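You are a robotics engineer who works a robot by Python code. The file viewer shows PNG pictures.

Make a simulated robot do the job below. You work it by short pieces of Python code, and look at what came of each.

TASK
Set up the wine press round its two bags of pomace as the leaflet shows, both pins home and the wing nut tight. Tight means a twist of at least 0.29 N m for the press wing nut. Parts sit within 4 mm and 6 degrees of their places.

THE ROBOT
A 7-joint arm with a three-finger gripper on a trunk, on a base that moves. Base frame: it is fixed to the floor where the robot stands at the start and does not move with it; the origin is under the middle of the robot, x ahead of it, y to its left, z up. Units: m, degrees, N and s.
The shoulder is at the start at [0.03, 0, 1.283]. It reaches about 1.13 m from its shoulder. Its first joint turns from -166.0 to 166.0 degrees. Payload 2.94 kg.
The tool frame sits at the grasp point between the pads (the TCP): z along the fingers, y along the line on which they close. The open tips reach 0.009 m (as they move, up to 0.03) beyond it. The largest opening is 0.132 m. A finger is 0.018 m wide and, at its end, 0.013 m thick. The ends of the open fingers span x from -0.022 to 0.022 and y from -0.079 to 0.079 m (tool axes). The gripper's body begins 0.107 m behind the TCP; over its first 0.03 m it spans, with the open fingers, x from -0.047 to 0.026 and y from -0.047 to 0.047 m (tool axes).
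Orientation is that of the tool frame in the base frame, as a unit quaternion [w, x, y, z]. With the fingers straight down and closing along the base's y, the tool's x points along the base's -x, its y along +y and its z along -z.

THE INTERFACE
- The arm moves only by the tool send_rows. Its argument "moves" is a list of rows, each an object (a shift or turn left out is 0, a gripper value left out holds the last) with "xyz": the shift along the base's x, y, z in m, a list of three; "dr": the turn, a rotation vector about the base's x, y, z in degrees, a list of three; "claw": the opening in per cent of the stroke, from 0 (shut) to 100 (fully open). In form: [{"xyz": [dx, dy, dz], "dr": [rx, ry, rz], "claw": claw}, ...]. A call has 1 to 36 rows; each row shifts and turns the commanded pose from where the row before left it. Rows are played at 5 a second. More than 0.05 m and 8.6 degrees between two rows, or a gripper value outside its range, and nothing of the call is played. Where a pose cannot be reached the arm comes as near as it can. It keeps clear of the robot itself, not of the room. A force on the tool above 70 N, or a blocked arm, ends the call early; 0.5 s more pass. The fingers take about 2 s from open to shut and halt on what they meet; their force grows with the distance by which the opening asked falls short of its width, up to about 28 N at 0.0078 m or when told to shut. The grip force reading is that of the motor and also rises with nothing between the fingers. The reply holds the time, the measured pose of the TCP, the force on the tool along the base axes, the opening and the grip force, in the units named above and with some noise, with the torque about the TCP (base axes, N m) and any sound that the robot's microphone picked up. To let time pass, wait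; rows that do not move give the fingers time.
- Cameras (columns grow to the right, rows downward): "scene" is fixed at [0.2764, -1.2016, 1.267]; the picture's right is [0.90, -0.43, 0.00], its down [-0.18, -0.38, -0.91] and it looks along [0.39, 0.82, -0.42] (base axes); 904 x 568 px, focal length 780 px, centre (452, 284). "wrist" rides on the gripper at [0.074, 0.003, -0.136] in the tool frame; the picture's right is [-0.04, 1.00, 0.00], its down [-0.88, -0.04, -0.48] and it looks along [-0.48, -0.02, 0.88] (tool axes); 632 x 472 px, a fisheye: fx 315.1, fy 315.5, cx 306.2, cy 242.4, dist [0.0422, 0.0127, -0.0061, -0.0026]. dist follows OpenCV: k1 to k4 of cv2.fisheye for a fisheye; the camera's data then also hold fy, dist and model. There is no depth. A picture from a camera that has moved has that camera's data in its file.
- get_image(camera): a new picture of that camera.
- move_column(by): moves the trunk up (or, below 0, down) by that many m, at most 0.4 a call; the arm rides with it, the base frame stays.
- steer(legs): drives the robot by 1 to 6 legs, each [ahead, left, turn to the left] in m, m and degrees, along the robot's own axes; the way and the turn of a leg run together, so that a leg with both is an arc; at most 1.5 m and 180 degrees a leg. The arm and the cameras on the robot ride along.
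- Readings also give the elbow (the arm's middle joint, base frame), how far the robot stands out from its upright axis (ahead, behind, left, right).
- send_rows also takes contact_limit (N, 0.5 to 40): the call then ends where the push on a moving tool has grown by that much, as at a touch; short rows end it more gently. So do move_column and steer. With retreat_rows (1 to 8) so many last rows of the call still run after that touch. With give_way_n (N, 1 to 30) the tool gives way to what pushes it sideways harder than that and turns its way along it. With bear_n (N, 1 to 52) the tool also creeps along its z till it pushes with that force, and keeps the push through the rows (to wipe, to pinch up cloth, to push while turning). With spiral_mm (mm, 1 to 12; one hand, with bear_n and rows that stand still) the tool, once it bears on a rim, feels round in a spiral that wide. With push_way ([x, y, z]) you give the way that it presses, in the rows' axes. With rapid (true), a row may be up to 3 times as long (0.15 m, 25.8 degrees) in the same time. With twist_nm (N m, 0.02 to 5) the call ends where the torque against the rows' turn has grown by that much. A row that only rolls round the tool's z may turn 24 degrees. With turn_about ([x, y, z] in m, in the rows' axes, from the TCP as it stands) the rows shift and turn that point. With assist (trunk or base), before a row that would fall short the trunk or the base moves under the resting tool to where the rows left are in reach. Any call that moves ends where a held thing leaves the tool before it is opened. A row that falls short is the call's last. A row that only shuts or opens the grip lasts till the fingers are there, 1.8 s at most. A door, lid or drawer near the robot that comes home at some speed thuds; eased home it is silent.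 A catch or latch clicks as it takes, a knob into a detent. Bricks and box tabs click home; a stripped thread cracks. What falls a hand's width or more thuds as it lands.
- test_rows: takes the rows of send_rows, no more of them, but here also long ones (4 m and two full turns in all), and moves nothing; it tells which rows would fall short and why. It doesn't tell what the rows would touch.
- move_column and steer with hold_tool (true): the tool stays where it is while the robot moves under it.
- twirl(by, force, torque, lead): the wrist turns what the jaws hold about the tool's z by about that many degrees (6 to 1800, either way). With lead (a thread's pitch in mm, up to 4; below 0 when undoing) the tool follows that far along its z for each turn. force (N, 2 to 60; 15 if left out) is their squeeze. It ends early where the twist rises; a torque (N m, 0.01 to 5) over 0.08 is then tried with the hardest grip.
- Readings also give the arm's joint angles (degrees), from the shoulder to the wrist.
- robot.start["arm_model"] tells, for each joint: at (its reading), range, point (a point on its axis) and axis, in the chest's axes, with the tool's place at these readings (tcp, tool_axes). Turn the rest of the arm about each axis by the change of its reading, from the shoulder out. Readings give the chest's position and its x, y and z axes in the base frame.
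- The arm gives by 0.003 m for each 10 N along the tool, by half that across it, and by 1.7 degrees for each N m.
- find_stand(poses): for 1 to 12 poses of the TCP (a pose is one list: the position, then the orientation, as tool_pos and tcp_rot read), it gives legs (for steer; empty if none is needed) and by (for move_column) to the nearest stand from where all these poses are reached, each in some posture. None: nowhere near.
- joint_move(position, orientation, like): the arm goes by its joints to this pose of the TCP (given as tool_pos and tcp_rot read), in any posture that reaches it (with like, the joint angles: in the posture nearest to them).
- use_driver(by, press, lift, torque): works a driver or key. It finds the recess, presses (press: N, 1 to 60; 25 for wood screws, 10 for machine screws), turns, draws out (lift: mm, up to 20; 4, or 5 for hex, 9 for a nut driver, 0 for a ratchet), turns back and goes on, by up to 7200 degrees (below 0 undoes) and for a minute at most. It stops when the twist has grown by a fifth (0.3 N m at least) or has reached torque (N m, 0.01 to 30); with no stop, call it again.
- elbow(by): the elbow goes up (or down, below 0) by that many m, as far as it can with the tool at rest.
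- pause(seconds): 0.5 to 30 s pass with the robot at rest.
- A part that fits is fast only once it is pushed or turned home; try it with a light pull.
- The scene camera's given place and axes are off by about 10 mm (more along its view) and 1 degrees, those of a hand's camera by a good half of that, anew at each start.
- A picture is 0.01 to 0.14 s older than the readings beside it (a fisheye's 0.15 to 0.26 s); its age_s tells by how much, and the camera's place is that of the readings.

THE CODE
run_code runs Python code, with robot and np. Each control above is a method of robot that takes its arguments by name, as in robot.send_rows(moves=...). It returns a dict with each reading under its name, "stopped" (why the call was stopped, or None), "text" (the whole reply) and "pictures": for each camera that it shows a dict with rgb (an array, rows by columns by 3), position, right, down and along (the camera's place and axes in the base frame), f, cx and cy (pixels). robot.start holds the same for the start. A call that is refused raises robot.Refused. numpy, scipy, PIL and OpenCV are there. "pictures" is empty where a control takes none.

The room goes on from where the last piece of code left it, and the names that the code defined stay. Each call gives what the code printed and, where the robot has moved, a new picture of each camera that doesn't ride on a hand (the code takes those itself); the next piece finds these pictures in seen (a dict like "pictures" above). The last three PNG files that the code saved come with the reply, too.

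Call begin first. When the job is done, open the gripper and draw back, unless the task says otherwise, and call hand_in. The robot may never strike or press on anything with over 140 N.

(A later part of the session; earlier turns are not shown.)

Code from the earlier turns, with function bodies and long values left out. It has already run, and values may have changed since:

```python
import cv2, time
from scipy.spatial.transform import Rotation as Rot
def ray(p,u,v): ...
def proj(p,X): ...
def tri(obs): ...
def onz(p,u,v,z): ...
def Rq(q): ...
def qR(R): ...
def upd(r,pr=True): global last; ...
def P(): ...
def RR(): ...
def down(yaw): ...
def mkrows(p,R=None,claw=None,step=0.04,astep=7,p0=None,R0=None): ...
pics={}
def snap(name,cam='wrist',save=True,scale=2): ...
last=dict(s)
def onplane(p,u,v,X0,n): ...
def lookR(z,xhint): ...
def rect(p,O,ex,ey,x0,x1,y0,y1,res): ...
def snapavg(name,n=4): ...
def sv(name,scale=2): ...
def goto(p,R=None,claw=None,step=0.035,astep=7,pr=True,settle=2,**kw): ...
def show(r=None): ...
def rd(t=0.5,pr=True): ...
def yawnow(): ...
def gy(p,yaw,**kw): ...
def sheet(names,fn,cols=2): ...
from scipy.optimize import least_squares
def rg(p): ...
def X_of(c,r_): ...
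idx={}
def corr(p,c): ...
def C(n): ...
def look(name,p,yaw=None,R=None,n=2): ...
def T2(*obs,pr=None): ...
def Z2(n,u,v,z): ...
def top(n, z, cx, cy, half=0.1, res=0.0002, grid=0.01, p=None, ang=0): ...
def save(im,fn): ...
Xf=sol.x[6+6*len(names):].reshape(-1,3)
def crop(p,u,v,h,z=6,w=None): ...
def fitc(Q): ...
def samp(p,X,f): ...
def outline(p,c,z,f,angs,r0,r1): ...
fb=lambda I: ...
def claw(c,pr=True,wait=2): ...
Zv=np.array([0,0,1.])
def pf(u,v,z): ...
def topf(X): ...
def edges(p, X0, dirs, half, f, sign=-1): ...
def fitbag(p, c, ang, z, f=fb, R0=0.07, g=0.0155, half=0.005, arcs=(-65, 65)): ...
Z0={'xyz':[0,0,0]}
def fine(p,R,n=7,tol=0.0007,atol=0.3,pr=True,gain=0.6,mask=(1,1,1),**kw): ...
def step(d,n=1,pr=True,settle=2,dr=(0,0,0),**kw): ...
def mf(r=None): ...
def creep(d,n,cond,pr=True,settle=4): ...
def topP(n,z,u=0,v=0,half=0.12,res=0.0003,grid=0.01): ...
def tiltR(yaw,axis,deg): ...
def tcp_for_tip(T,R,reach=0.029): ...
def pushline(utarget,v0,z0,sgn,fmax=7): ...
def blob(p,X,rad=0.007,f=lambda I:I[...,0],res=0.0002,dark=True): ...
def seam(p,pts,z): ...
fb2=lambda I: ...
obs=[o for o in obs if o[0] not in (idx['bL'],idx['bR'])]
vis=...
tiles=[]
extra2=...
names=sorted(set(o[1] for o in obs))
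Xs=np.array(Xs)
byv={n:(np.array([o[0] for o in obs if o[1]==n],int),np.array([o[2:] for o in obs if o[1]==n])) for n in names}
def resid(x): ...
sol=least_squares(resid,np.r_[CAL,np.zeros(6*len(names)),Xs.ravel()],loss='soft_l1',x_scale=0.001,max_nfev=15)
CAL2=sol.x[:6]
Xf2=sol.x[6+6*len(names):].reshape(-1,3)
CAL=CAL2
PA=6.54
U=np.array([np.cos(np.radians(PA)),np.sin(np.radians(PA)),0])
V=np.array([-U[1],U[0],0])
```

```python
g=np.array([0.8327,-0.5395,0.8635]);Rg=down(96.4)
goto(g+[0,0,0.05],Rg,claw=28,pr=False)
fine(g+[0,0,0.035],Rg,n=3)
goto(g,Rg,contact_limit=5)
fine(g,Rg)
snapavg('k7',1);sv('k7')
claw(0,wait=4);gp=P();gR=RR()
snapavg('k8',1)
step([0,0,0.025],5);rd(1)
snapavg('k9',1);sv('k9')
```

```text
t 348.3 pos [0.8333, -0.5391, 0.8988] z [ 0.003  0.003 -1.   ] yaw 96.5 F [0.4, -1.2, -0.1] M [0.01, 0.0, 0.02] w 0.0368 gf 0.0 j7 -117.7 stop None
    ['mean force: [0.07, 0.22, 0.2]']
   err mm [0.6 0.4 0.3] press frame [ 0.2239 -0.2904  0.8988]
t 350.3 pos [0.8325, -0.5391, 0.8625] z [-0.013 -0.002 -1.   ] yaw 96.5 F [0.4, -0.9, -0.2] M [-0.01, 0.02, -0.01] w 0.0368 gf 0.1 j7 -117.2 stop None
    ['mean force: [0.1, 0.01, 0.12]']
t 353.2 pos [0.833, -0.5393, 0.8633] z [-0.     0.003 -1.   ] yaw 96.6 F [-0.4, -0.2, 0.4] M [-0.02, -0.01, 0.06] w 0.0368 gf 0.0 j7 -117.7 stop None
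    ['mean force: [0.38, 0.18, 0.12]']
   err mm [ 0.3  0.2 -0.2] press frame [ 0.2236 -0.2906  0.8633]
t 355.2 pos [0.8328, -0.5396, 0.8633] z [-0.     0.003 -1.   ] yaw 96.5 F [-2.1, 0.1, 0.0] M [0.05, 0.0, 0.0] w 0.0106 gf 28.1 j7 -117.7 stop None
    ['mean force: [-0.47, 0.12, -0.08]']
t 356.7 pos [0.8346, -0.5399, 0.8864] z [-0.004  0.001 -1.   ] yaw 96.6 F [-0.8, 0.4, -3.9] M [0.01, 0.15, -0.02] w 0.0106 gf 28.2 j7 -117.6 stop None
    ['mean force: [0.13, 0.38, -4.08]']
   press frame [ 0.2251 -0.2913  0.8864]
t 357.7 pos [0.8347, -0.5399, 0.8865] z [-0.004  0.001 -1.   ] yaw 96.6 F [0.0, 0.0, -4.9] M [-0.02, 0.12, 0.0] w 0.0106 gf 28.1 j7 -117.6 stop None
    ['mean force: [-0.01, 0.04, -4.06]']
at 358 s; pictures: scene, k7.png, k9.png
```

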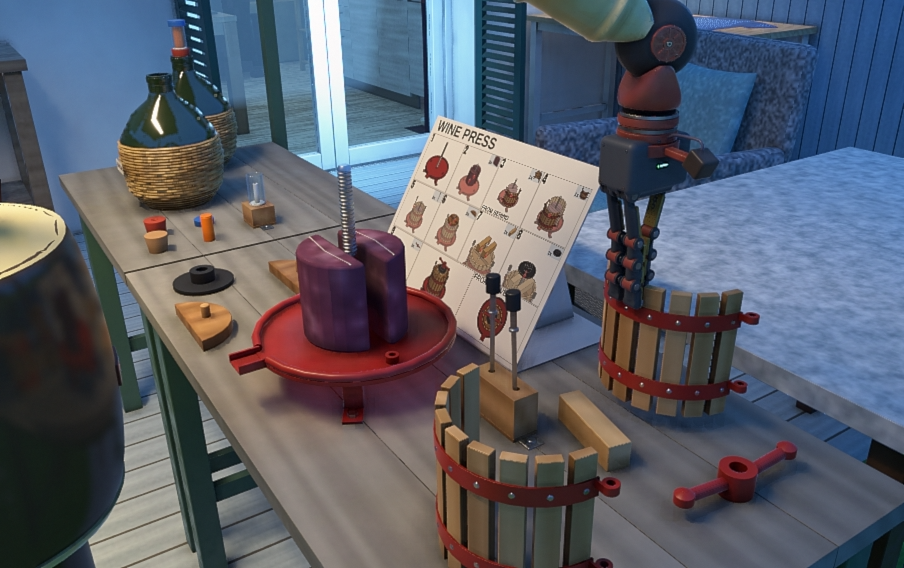

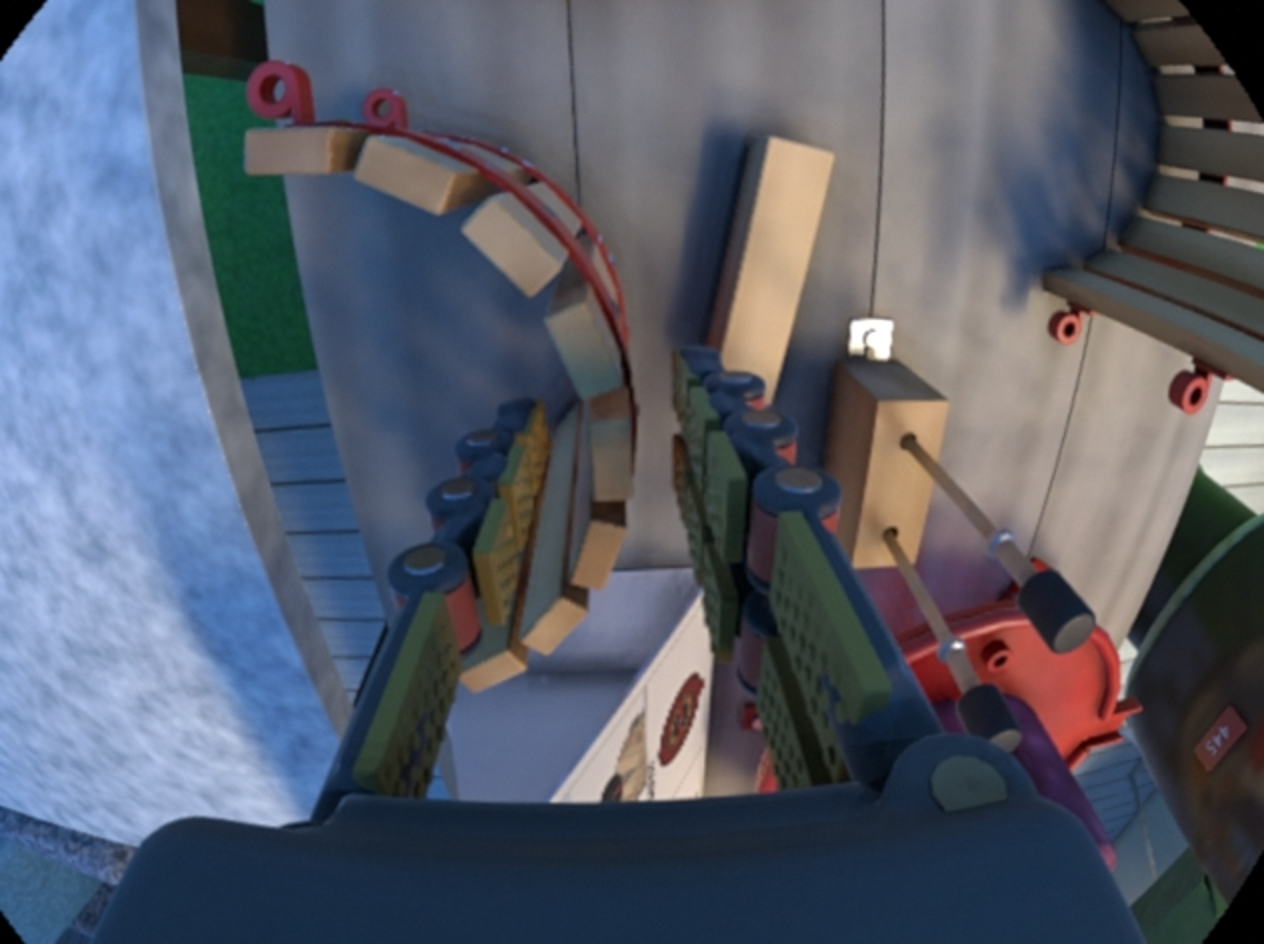

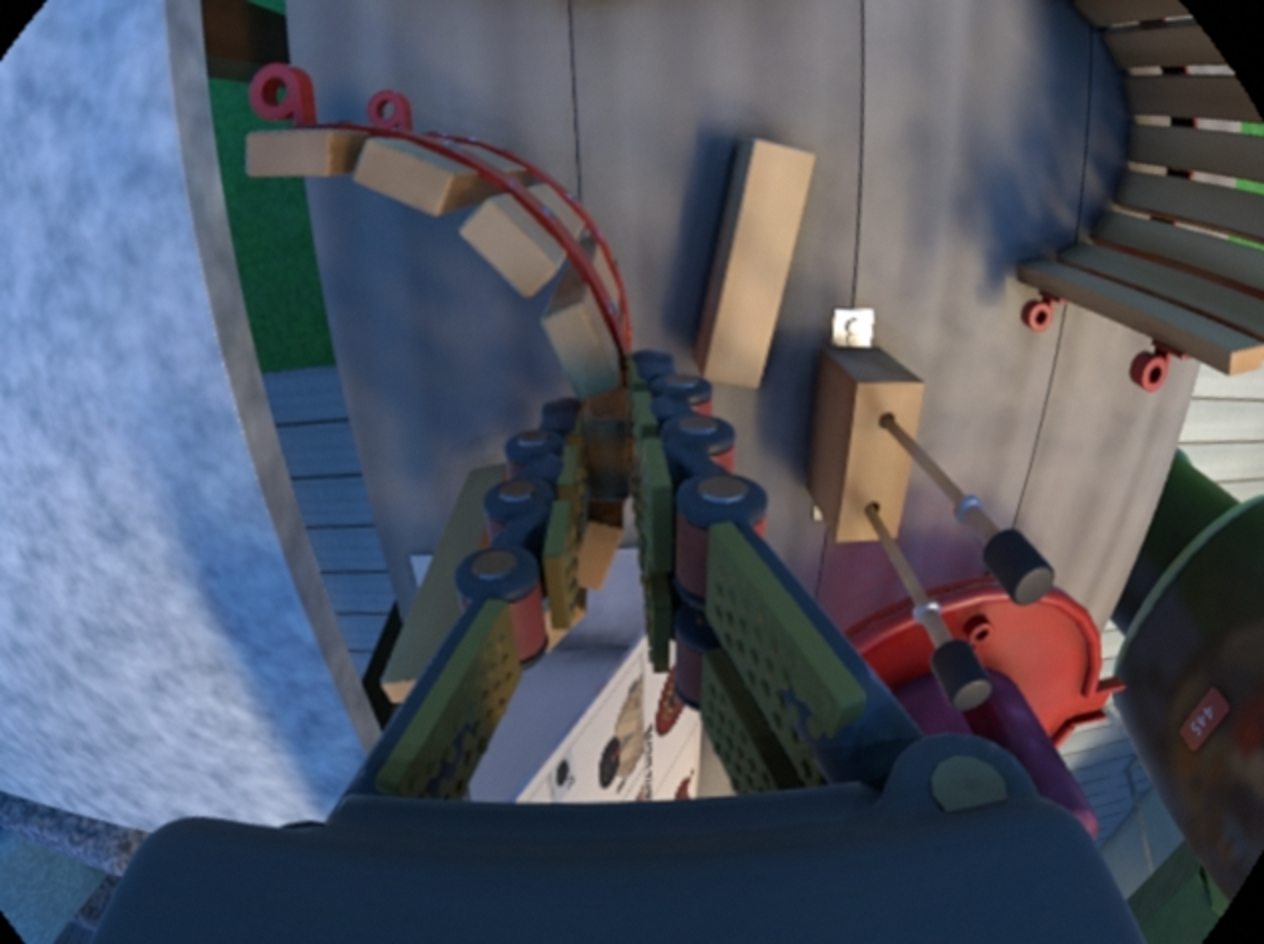

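```python
goto([0.82,-0.55,1.05],down(96.4),step=0.02,pr=False)
goto([0.74,-0.53,1.19],down(96.4),step=0.02)
goto([0.72,-0.45,1.19],down(6),step=0.02,astep=5,pr=False,settle=0)
goto(pf(0.105,-0.03,1.19),down(PA-90),step=0.02,astep=5)
goto(pf(0.105,0,1.08),down(PA-90),step=0.015);rd(0.5)
snapavg('k10',1);sv('k10')
```

```text
t 362.9 pos [0.7359, -0.5275, 1.1889] z [ 0.002 -0.004 -1.   ] yaw 96.6 F [-0.8, -0.4, -4.3] M [0.01, 0.14, 0.0] w 0.0106 gf 27.8 j7 -119.5 stop None
    ['mean force: [-0.25, 0.01, -3.53]']
t 371.3 pos [0.6854, -0.2936, 1.1892] z [-0.002  0.01  -1.   ] yaw -83.3 F [0.4, -0.7, -3.9] M [0.03, -0.09, 0.01] w 0.0106 gf 27.7 j7 79.0 stop None
    ['mean force: [-0.17, 0.1, -3.96]']
t 373.4 pos [0.6833, -0.2643, 1.0806] z [ 0.002 -0.007 -1.   ] yaw -83.7 F [0.1, -1.0, -3.4] M [0.02, -0.11, -0.02] w 0.0106 gf 28.2 j7 83.2 stop None
    ['mean force: [0.27, -0.25, -4.08]']
t 373.9 pos [0.6837, -0.2641, 1.0804] z [ 0.002 -0.007 -1.   ] yaw -83.7 F [0.5, 0.5, -4.6] M [0.01, -0.11, 0.03] w 0.0106 gf 28.1 j7 83.2 stop None
    ['mean force: [0.12, -0.09, -4.5]']
at 374 s; pictures: scene, k10.png
```

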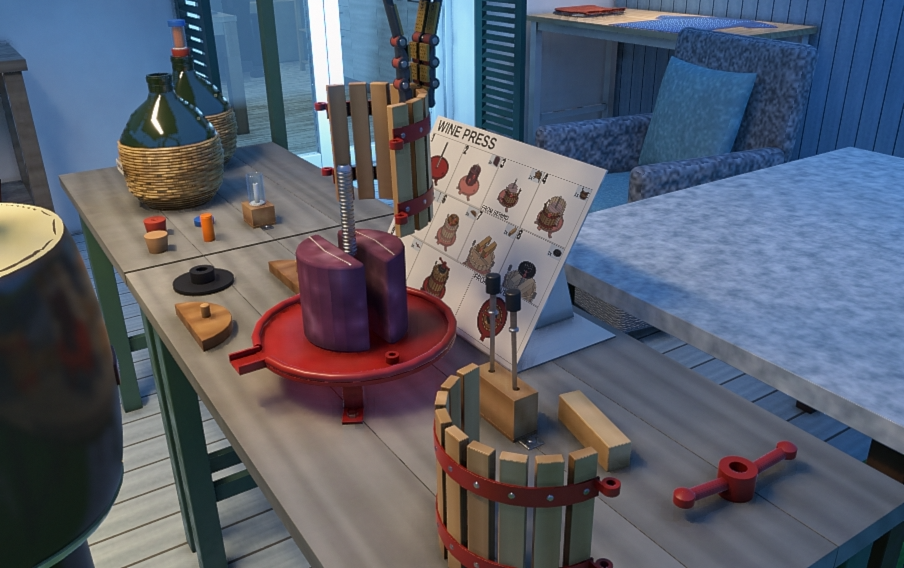

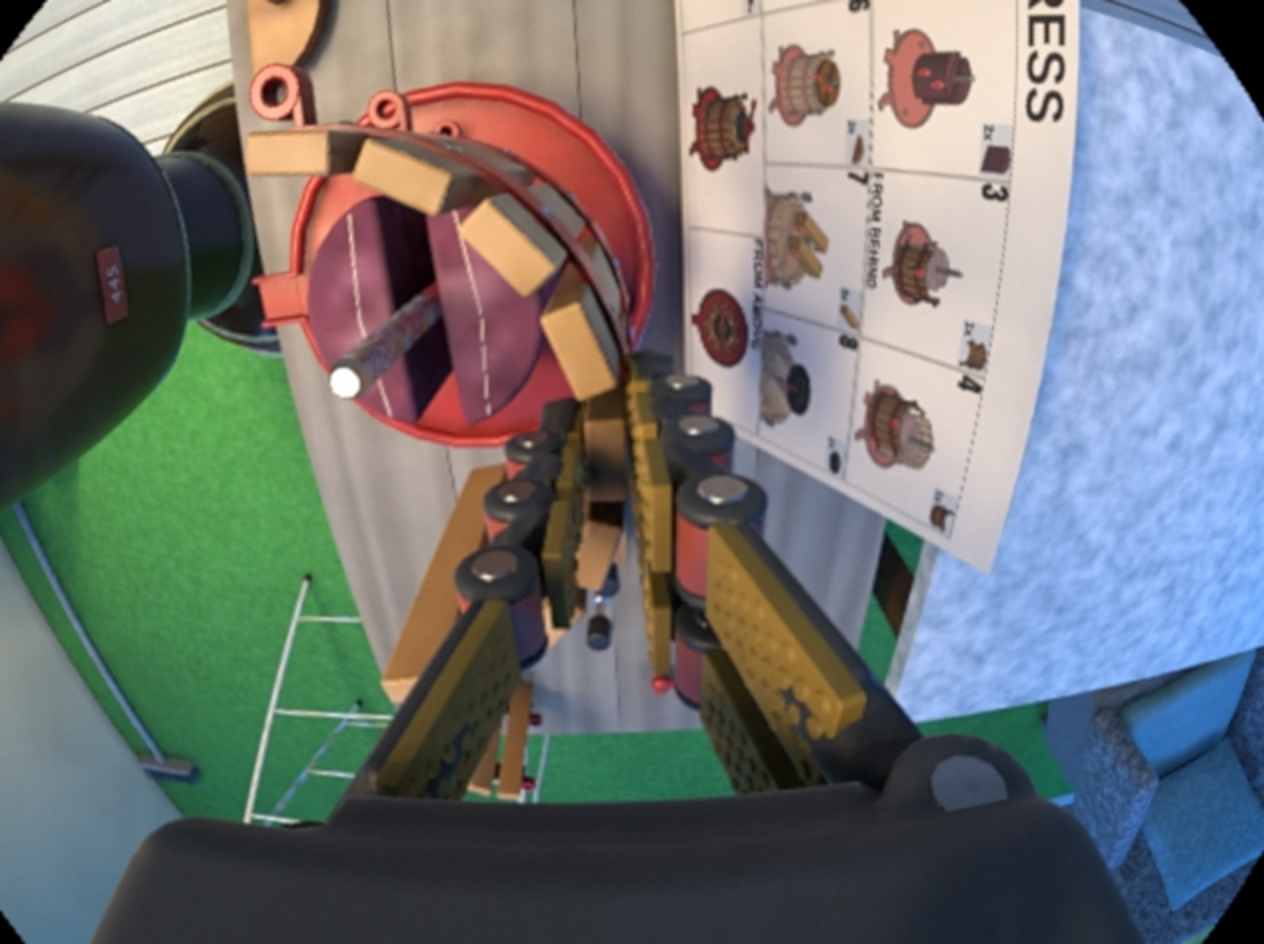

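```python
Rb=down(PA-90)
fine(pf(0.100,0,1.06),Rb,n=2)
goto(pf(0.100,0,0.94),Rb,contact_limit=5)
goto(pf(0.086,0,0.932),Rb,contact_limit=5)
fine(pf(0.0855,0,0.931),Rb);rd(0.5,False)
snapavg('k11',2);sv('k11')
def intool(n,X):
    p=pics[n];return p['R'].inv().apply(np.array(X)-p['tool_pos'])
def lugsheet(n,zs,vv,half=0.02,res=0.0001):
    return np.hstack([topP(n,z,0,vv,half,res,0.002) for z in zs])
zt=P()[2]
save(lugsheet('k11',[zt-0.034,zt-0.124,0.7655],0.104),'t.png')
```

```text
t 376.3 pos [0.6776, -0.2643, 1.0592] z [-0.001  0.001 -1.   ] yaw -83.4 F [0.7, 0.2, -3.8] M [0.01, -0.13, -0.03] w 0.0106 gf 27.5 j7 82.0 stop None
    ['mean force: [-0.07, -0.14, -4.04]']
   err mm [ 0.5  0.4 -0.8] press frame [0.1005 0.0004 1.0592]
t 382.5 pos [0.6738, -0.2646, 0.9394] z [ 0.003  0.    -1.   ] yaw -84.0 F [0.0, 0.3, -4.8] M [0.06, -0.14, 0.0] w 0.0106 gf 27.9 j7 82.4 stop None
    ['mean force: [0.07, 0.26, -4.11]']
t 383.6 pos [0.6647, -0.2651, 0.9324] z [-0.003 -0.006 -1.   ] yaw -83.5 F [0.1, -0.3, -4.4] M [0.0, -0.15, -0.01] w 0.0106 gf 27.3 j7 82.2 stop None
    ['mean force: [-0.03, -0.02, -4.31]']
t 389.6 pos [0.6626, -0.267, 0.9304] z [ 0.001  0.001 -1.   ] yaw -83.4 F [0.9, 0.8, -5.2] M [-0.01, -0.13, -0.01] w 0.0106 gf 27.7 j7 81.5 stop None
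    ['mean force: [-0.24, -0.25, -4.5]']
   err mm [-0.1 -0.6 -0.6] press frame [ 0.0853 -0.0006  0.9304]
at 390 s; pictures: scene, k11.png, t.png
```

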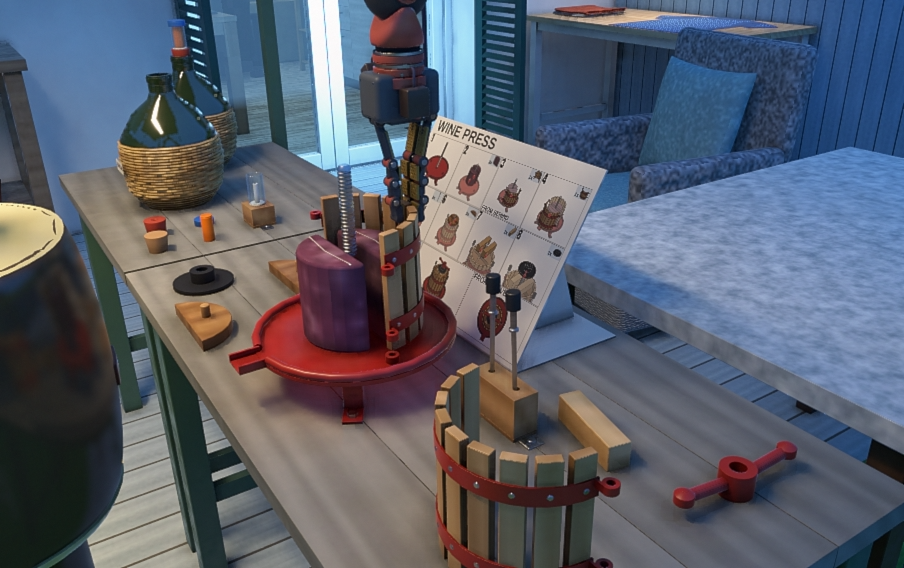

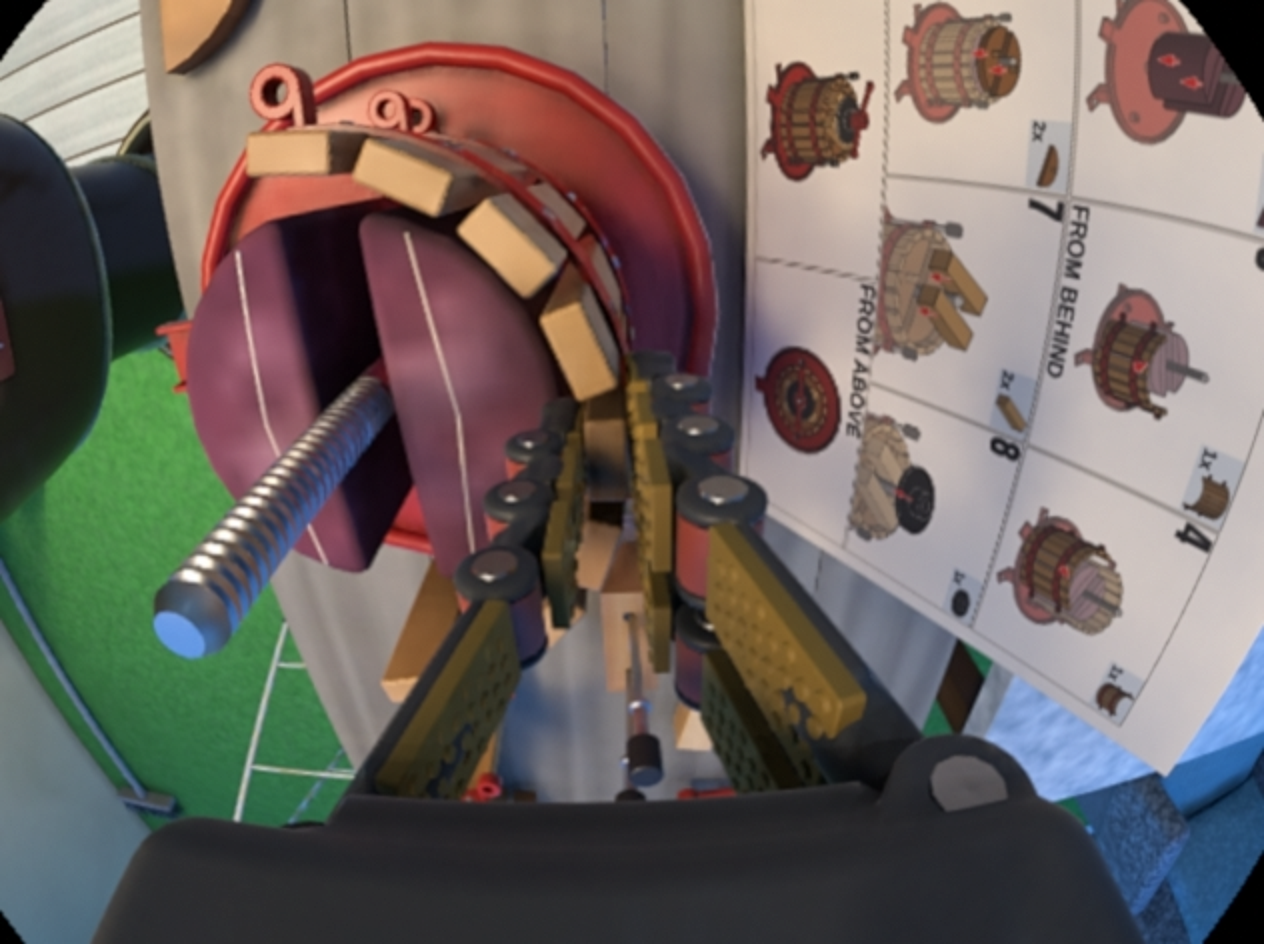

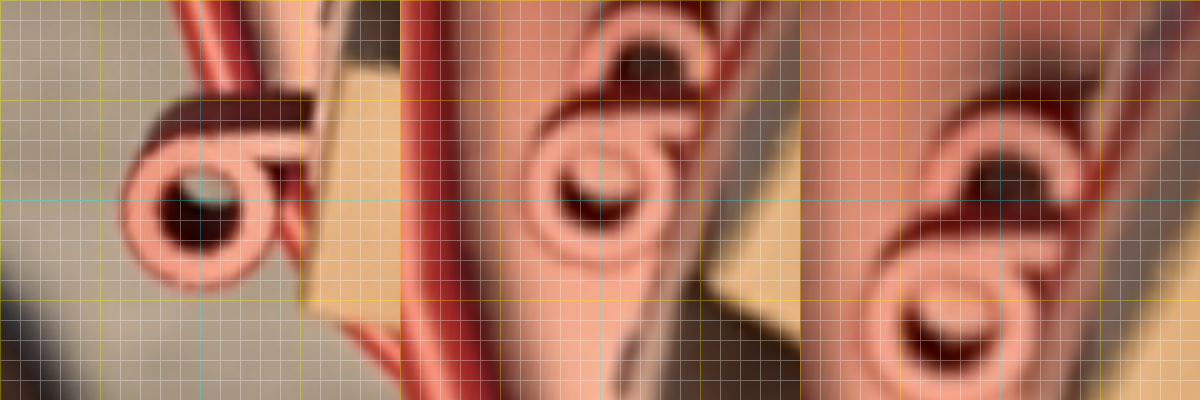

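```python
def basket_pts(ri=0.080,ro=0.090,w=0.024,H=0.160):
    st=[]
    for k in range(9):
        a=np.radians(-80+20*k);r_=np.array([np.cos(a),np.sin(a),0]);t=np.array([-np.sin(a),np.cos(a),0])
        st.append(np.array([ri*r_-w/2*t,ro*r_-w/2*t,ro*r_+w/2*t,ri*r_+w/2*t])+[0,0,H])
    return st
def circ(c,r,n=24): a=np.linspace(0,2*np.pi,n,endpoint=False);return np.array(c)+r*np.c_[np.cos(a),np.sin(a),0*a]
LUG={'hiU':[0,0.104,0.135],'hiL':[0,0.104,0.045],'loU':[0,-0.104,0.1245],'loL':[0,-0.104,0.0345]}
def basket_polys():
    return basket_pts()+[circ(c,r) for c in LUG.values() for r in (0.0043,0.008)]
def overlay(p,polys,scale=3,col=(0,255,0),im=None,closed=True):
    if im is None: im=cv2.resize(p['rgb'],None,fx=scale,fy=scale,interpolation=cv2.INTER_CUBIC)
    for Q in polys:
        Q=np.array(Q);Q2=np.vstack([Q,Q[:1]]) if closed else Q
        D=np.vstack([np.linspace(Q2[i],Q2[i+1],6) for i in range(len(Q2)-1)])
        uv=(proj(p,D)+0.5)*scale-0.5
        cv2.polylines(im,[np.round(uv*8).astype(np.int32)],False,col,1,cv2.LINE_AA,3)
    return im
def xf(pose,Q): return pose[1].apply(Q)+pose[0]
poseB0=(np.array([0.8327,-0.5395,0.695])+0.085*np.array([np.cos(np.radians(6.4)),np.sin(np.radians(6.4)),0]),Rot.from_euler('z',186.4,degrees=True))
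save(overlay(C('k7'),[xf(poseB0,Q) for Q in basket_polys()],3)[:1150,250:1150],'t.png')
poseB1=(pf(0,0,0.695+P()[2]-0.8633),Rot.from_euler('z',PA,degrees=True))
save(overlay(C('k11'),[xf(poseB1,Q) for Q in basket_polys()],3)[:1150,250:1150],'t2.png')
```

```text
at 390 s; pictures: t.png, t2.png
```

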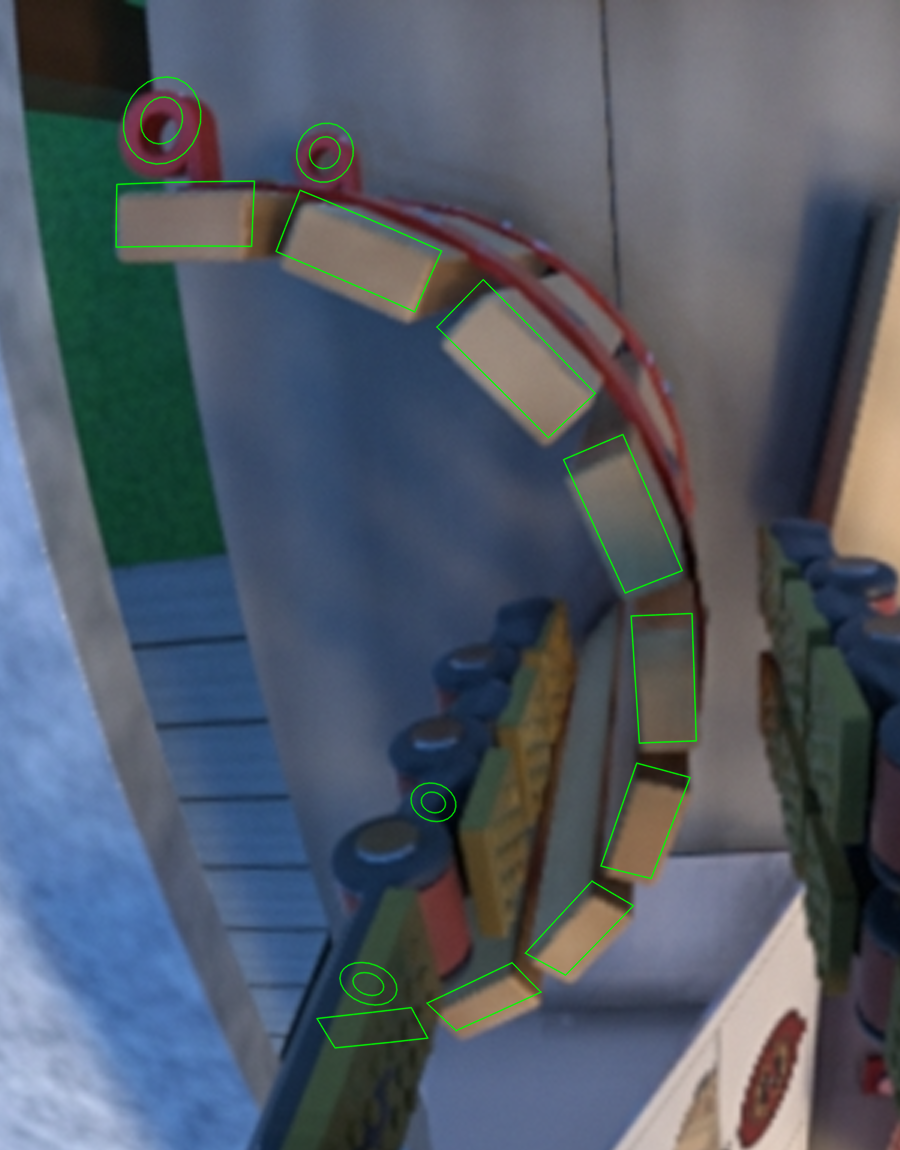

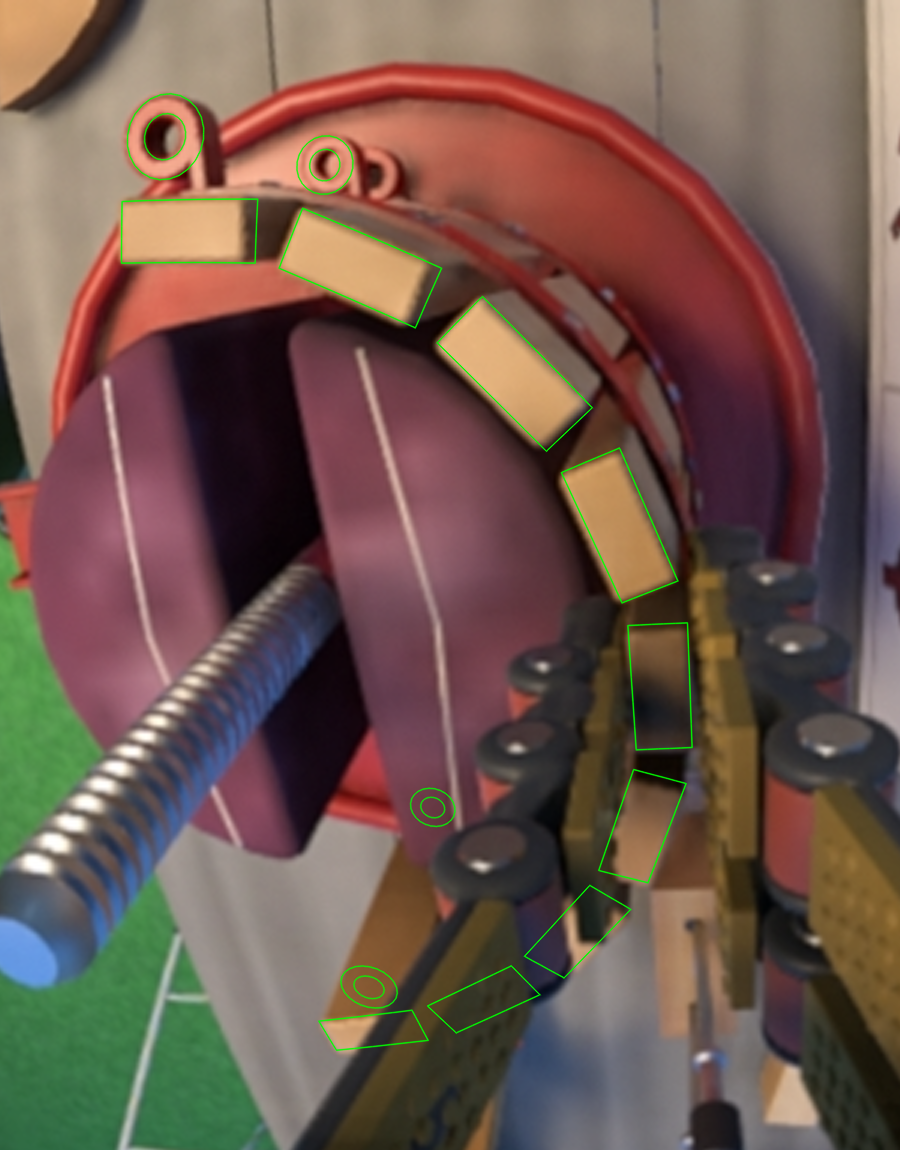

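```python
def lower(target_uv,R,fstop,dz=0.001,n=20,gain=0.4):
    for i in range(n):
        q=topf(P());d=U*(target_uv[0]-q[0])*gain+V*(target_uv[1]-q[1])*gain-Zv*dz
        r=upd(robot.send_rows(moves=[{'xyz':d.tolist()}]+[Z0]*4),False)
        print(topf(P()),'F',mf(),'M',r['moment'],r['stopped'] or '')
        if mf()[2]>fstop or r['stopped']: break
lower((0.0850,-0.0005),Rb,-1.2)
rd(0.5)
snapavg('k12',2)
poseR=(pf(0,0,0.756),Rot.from_euler('z',PA,degrees=True))
save(overlay(C('k12'),[xf(poseR,Q) for Q in basket_polys()]+[circ(pf(0,0.104,0.7655),r) for r in (0.0043,0.008)],3)[:1150,250:1150],'t2.png')
save(lugsheet('k12',[0.891,0.801,0.7655],0.104),'t.png')
q=robot.get_image(camera='scene')['pictures']['scene'];save(crop(q,392,315,60,8,40),'t3.png')
```

```text
[ 0.0852 -0.0009  0.9296] F [ 0.36  0.21 -4.36] M [-0.02, -0.08, -0.01] 
[ 0.0858 -0.0009  0.9286] F [ 0.31  0.2  -4.13] M [-0.02, -0.13, 0.01] 
[0.0863 0.0007 0.9291] F [-0.07  0.14 -4.09] M [0.04, -0.14, -0.02] 
[ 0.0847 -0.001   0.9261] F [ 0.01 -0.01 -3.95] M [0.04, -0.07, -0.01] 
[0.0852 0.     0.9256] F [-0.24 -0.16 -4.1 ] M [-0.01, -0.14, 0.03] 
[ 0.0846 -0.0016  0.9255] F [ 0.01  0.15 -4.19] M [0.05, -0.09, -0.02] 
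[0.0854 0.0006 0.9248] F [-0.07 -0.03 -4.01] M [0.04, -0.09, -0.01] 
[ 0.085  -0.001   0.9242] F [-0.24  0.48 -3.27] M [-0.03, -0.07, 0.0] 
[ 0.0847 -0.001   0.9244] F [ 1.11 -0.33 -0.91] M [0.05, 0.03, -0.05] 
t 400.5 pos [0.662, -0.2674, 0.9242] z [-0.003  0.003 -1.   ] yaw -83.4 F [1.0, -0.3, -2.8] M [0.12, 0.07, 0.02] w 0.0106 gf 28.0 j7 81.6 stop None
    ['mean force: [0.82, -0.59, -1.54]']
at 401 s; pictures: scene, t2.png, t.png, t3.png
```

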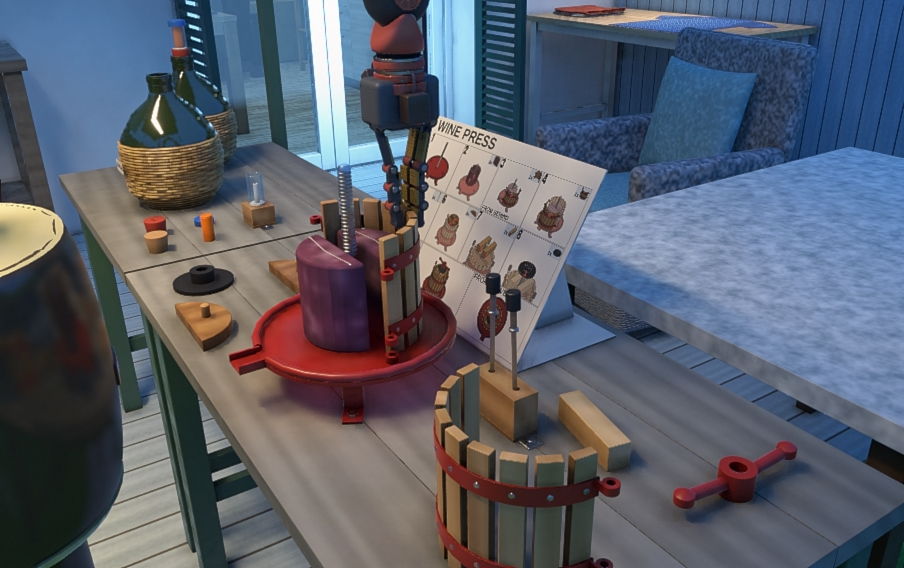

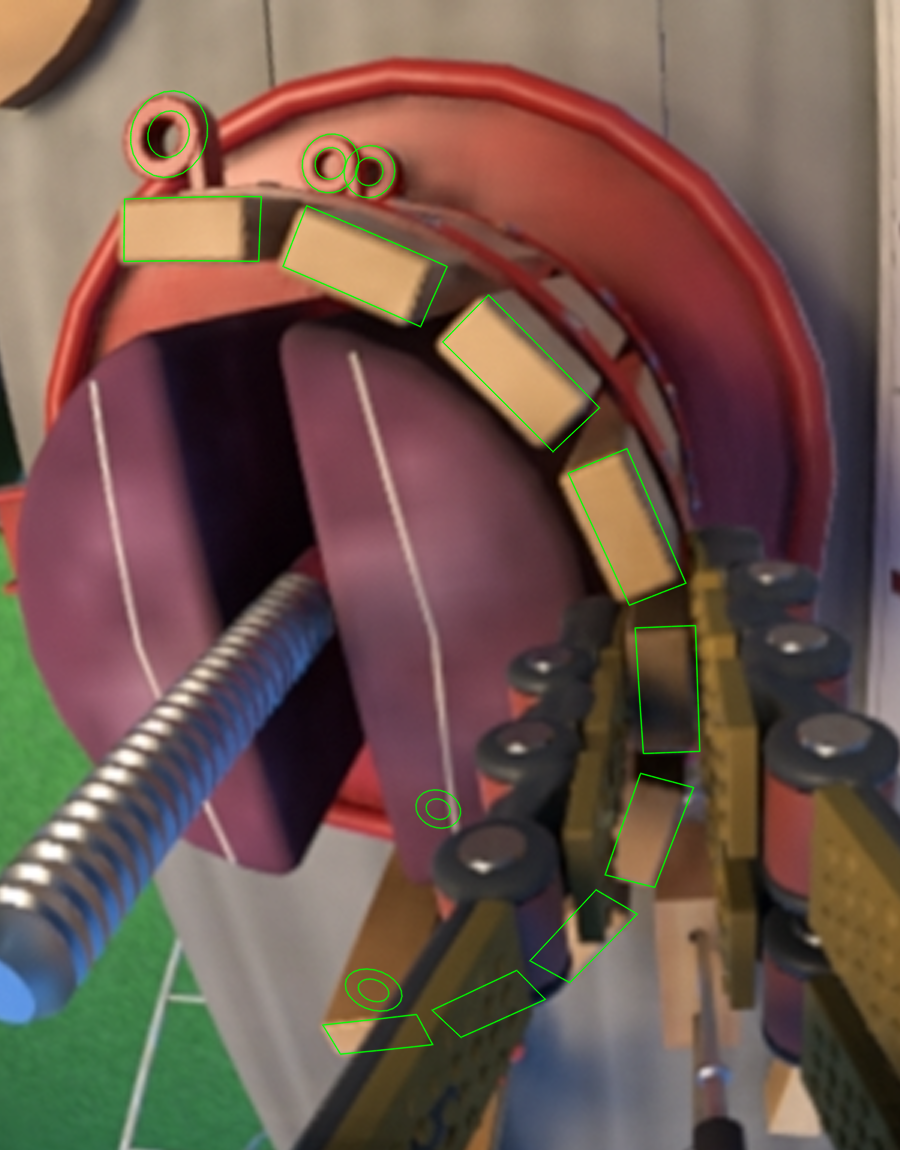

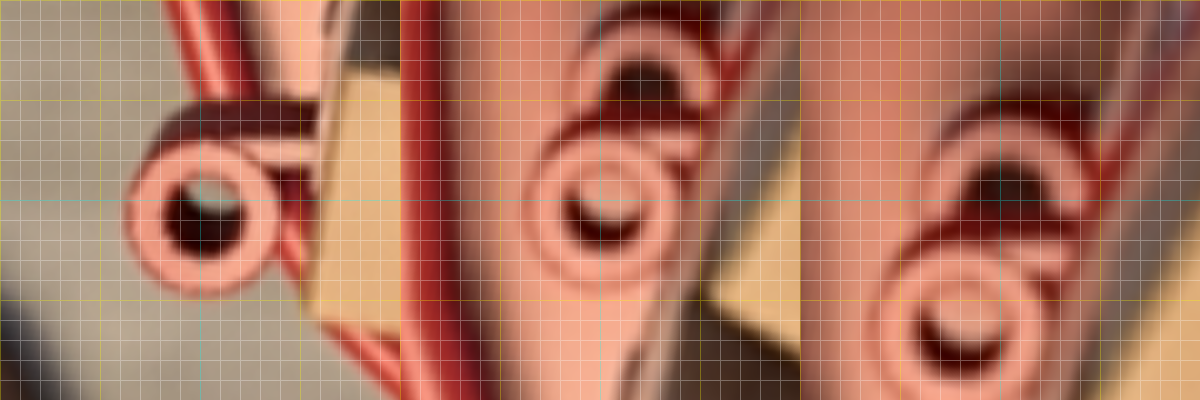

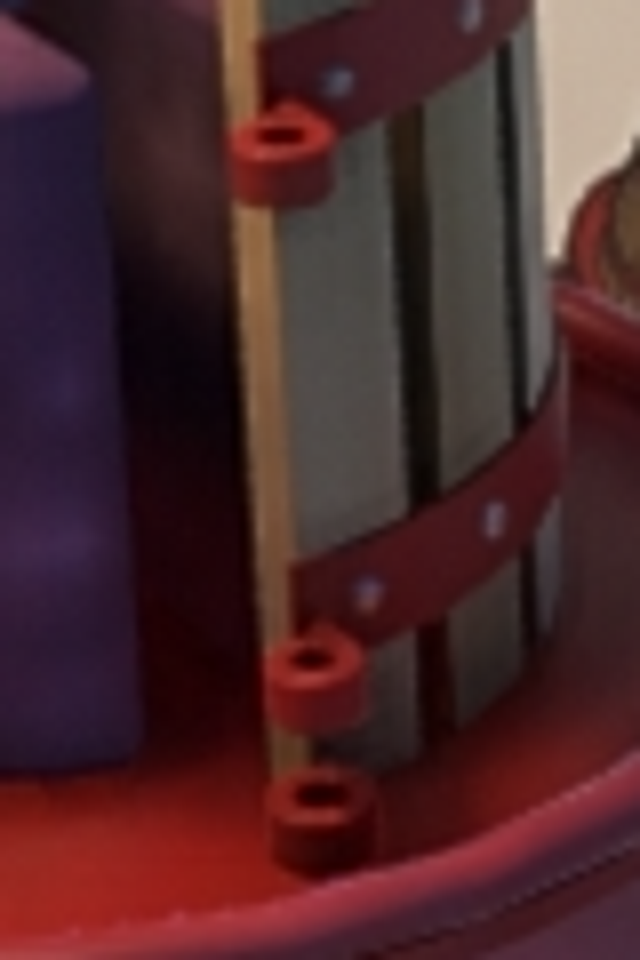

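```python
claw(22,wait=3)
step([0,0,0.06],3,pr=False)
goto(pf(0.08,0,1.04),Rb,pr=False)
def camabove(u,v,z,yaw):
    # TCP pose (fingers down) that puts the wrist camera straight above (u,v)
    R=down(yaw);return pf(u,v,z)-R.apply([0.0742,0.0035,0]),R
def lookdown(name,u,v,z,yaw,c=100):
    p_,R_=camabove(u,v,z,yaw);gy(p_,yaw,claw=c,pr=False);fine(p_,R_,n=2,tol=0.001,pr=False);rd(0.7,False);snapavg(name,2);print(name,'cam',topf(C(name)['position']))
lookdown('k13',0,0.104,1.035,PA-90)
lookdown('k14',0,-0.104,1.035,PA+90)
save(np.vstack([lugsheet('k13',[0.891,0.801,0.7655],0.104),lugsheet('k14',[0.8805,0.7905,0.7655],-0.104)]),'t.png');sv('k14')
```

```text
t 402.1 pos [0.6625, -0.2671, 0.9239] z [-0.001  0.001 -1.   ] yaw -83.4 F [0.0, -0.8, 0.7] M [-0.04, -0.01, -0.01] w 0.029 gf 0.1 j7 81.7 stop None
    ['mean force: [0.05, 0.06, -0.28]']
k13 cam [-0.0004  0.1008  1.1715]
k14 cam [ 0.0003 -0.1037  1.1734]
at 417 s; pictures: scene, t.png, k14.png
```

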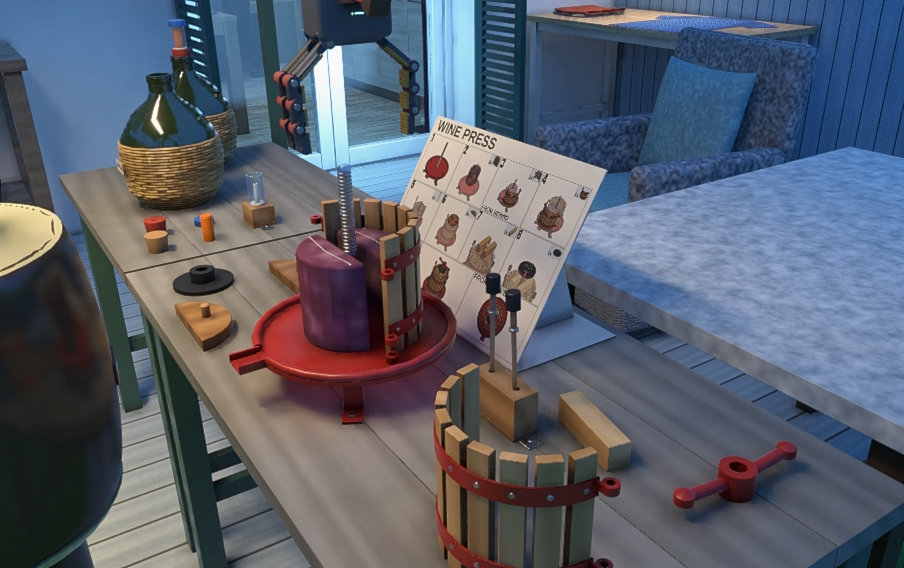

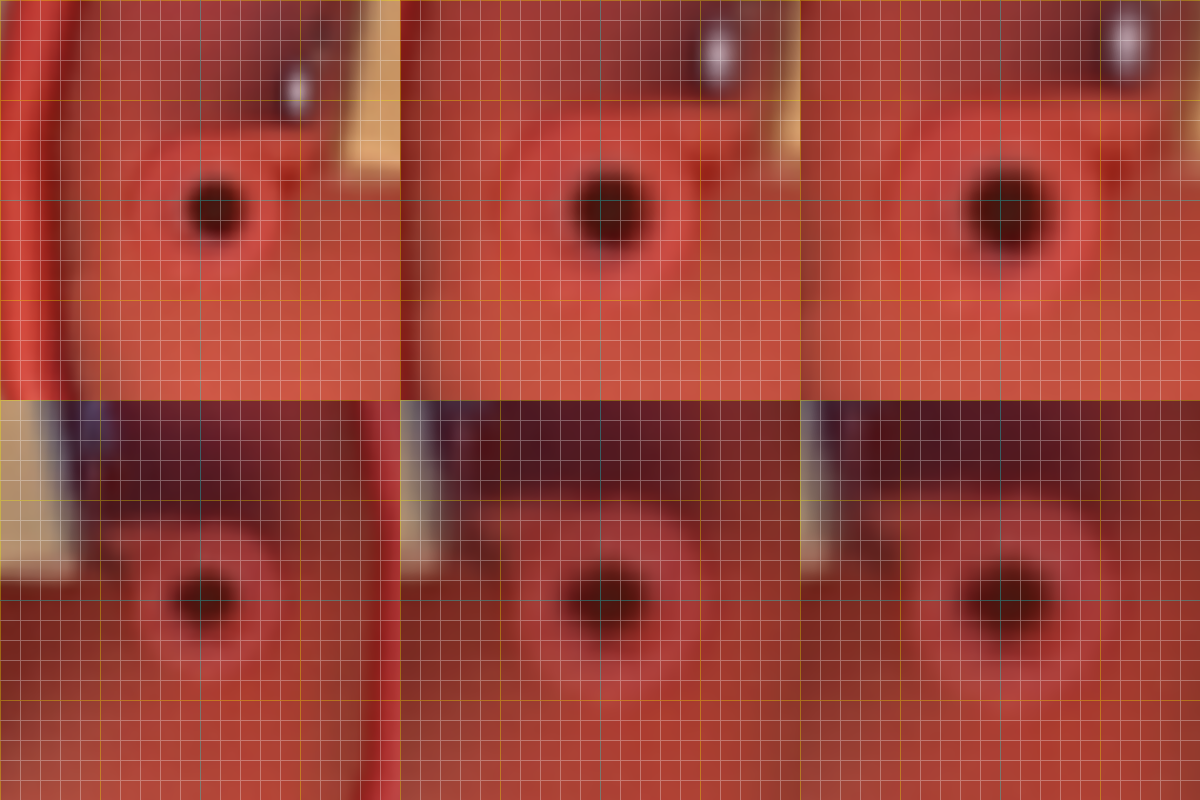

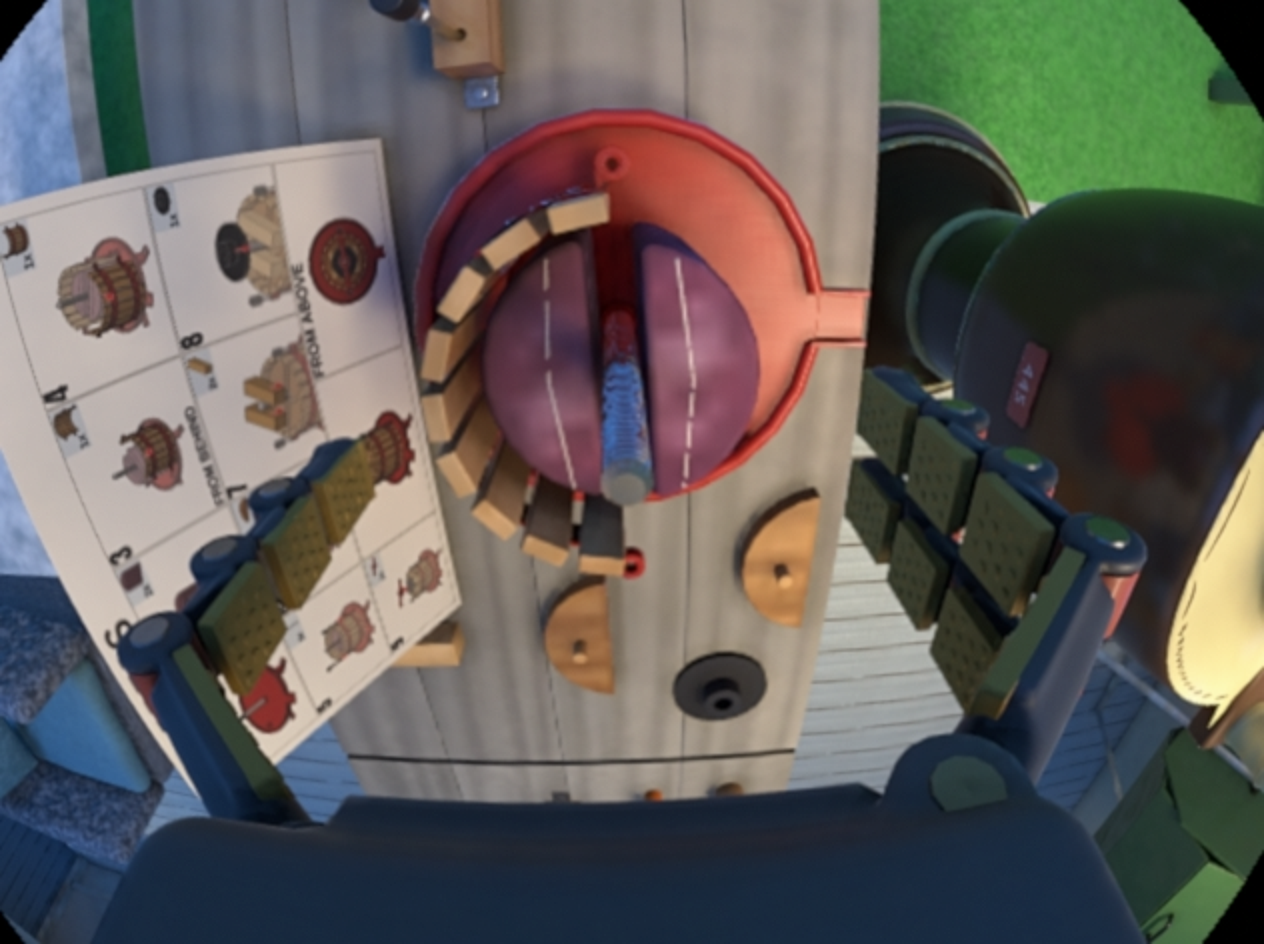

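```python
goto([0.55,-0.55,1.05],down(97.6),pr=False)
goto([0.53,-0.68,0.92],down(97.6),claw=28,pr=False)
fine([0.5305,-0.6822,0.90],down(97.6),n=3);rd(0.7,False);snapavg('k15',2)
poseA0=(np.array([0.6147,-0.671,0.695]),Rot.from_euler('z',187.6,degrees=True))
save(overlay(C('k15'),[xf(poseA0,Q) for Q in basket_polys()],3)[:1150,250:1150],'t.png')
```

```text
t 424.9 pos [0.5314, -0.6815, 0.9013] z [-0.001 -0.002 -1.   ] yaw 97.6 F [-0.2, 0.4, 0.5] M [-0.02, 0.0, 0.03] w 0.0369 gf 0.0 j7 -142.0 stop None
    ['mean force: [0.14, -0.07, -0.03]']
   err mm [0.9 0.7 1.3] press frame [-0.0923 -0.3975  0.9013]
at 426 s; pictures: scene, t.png
```

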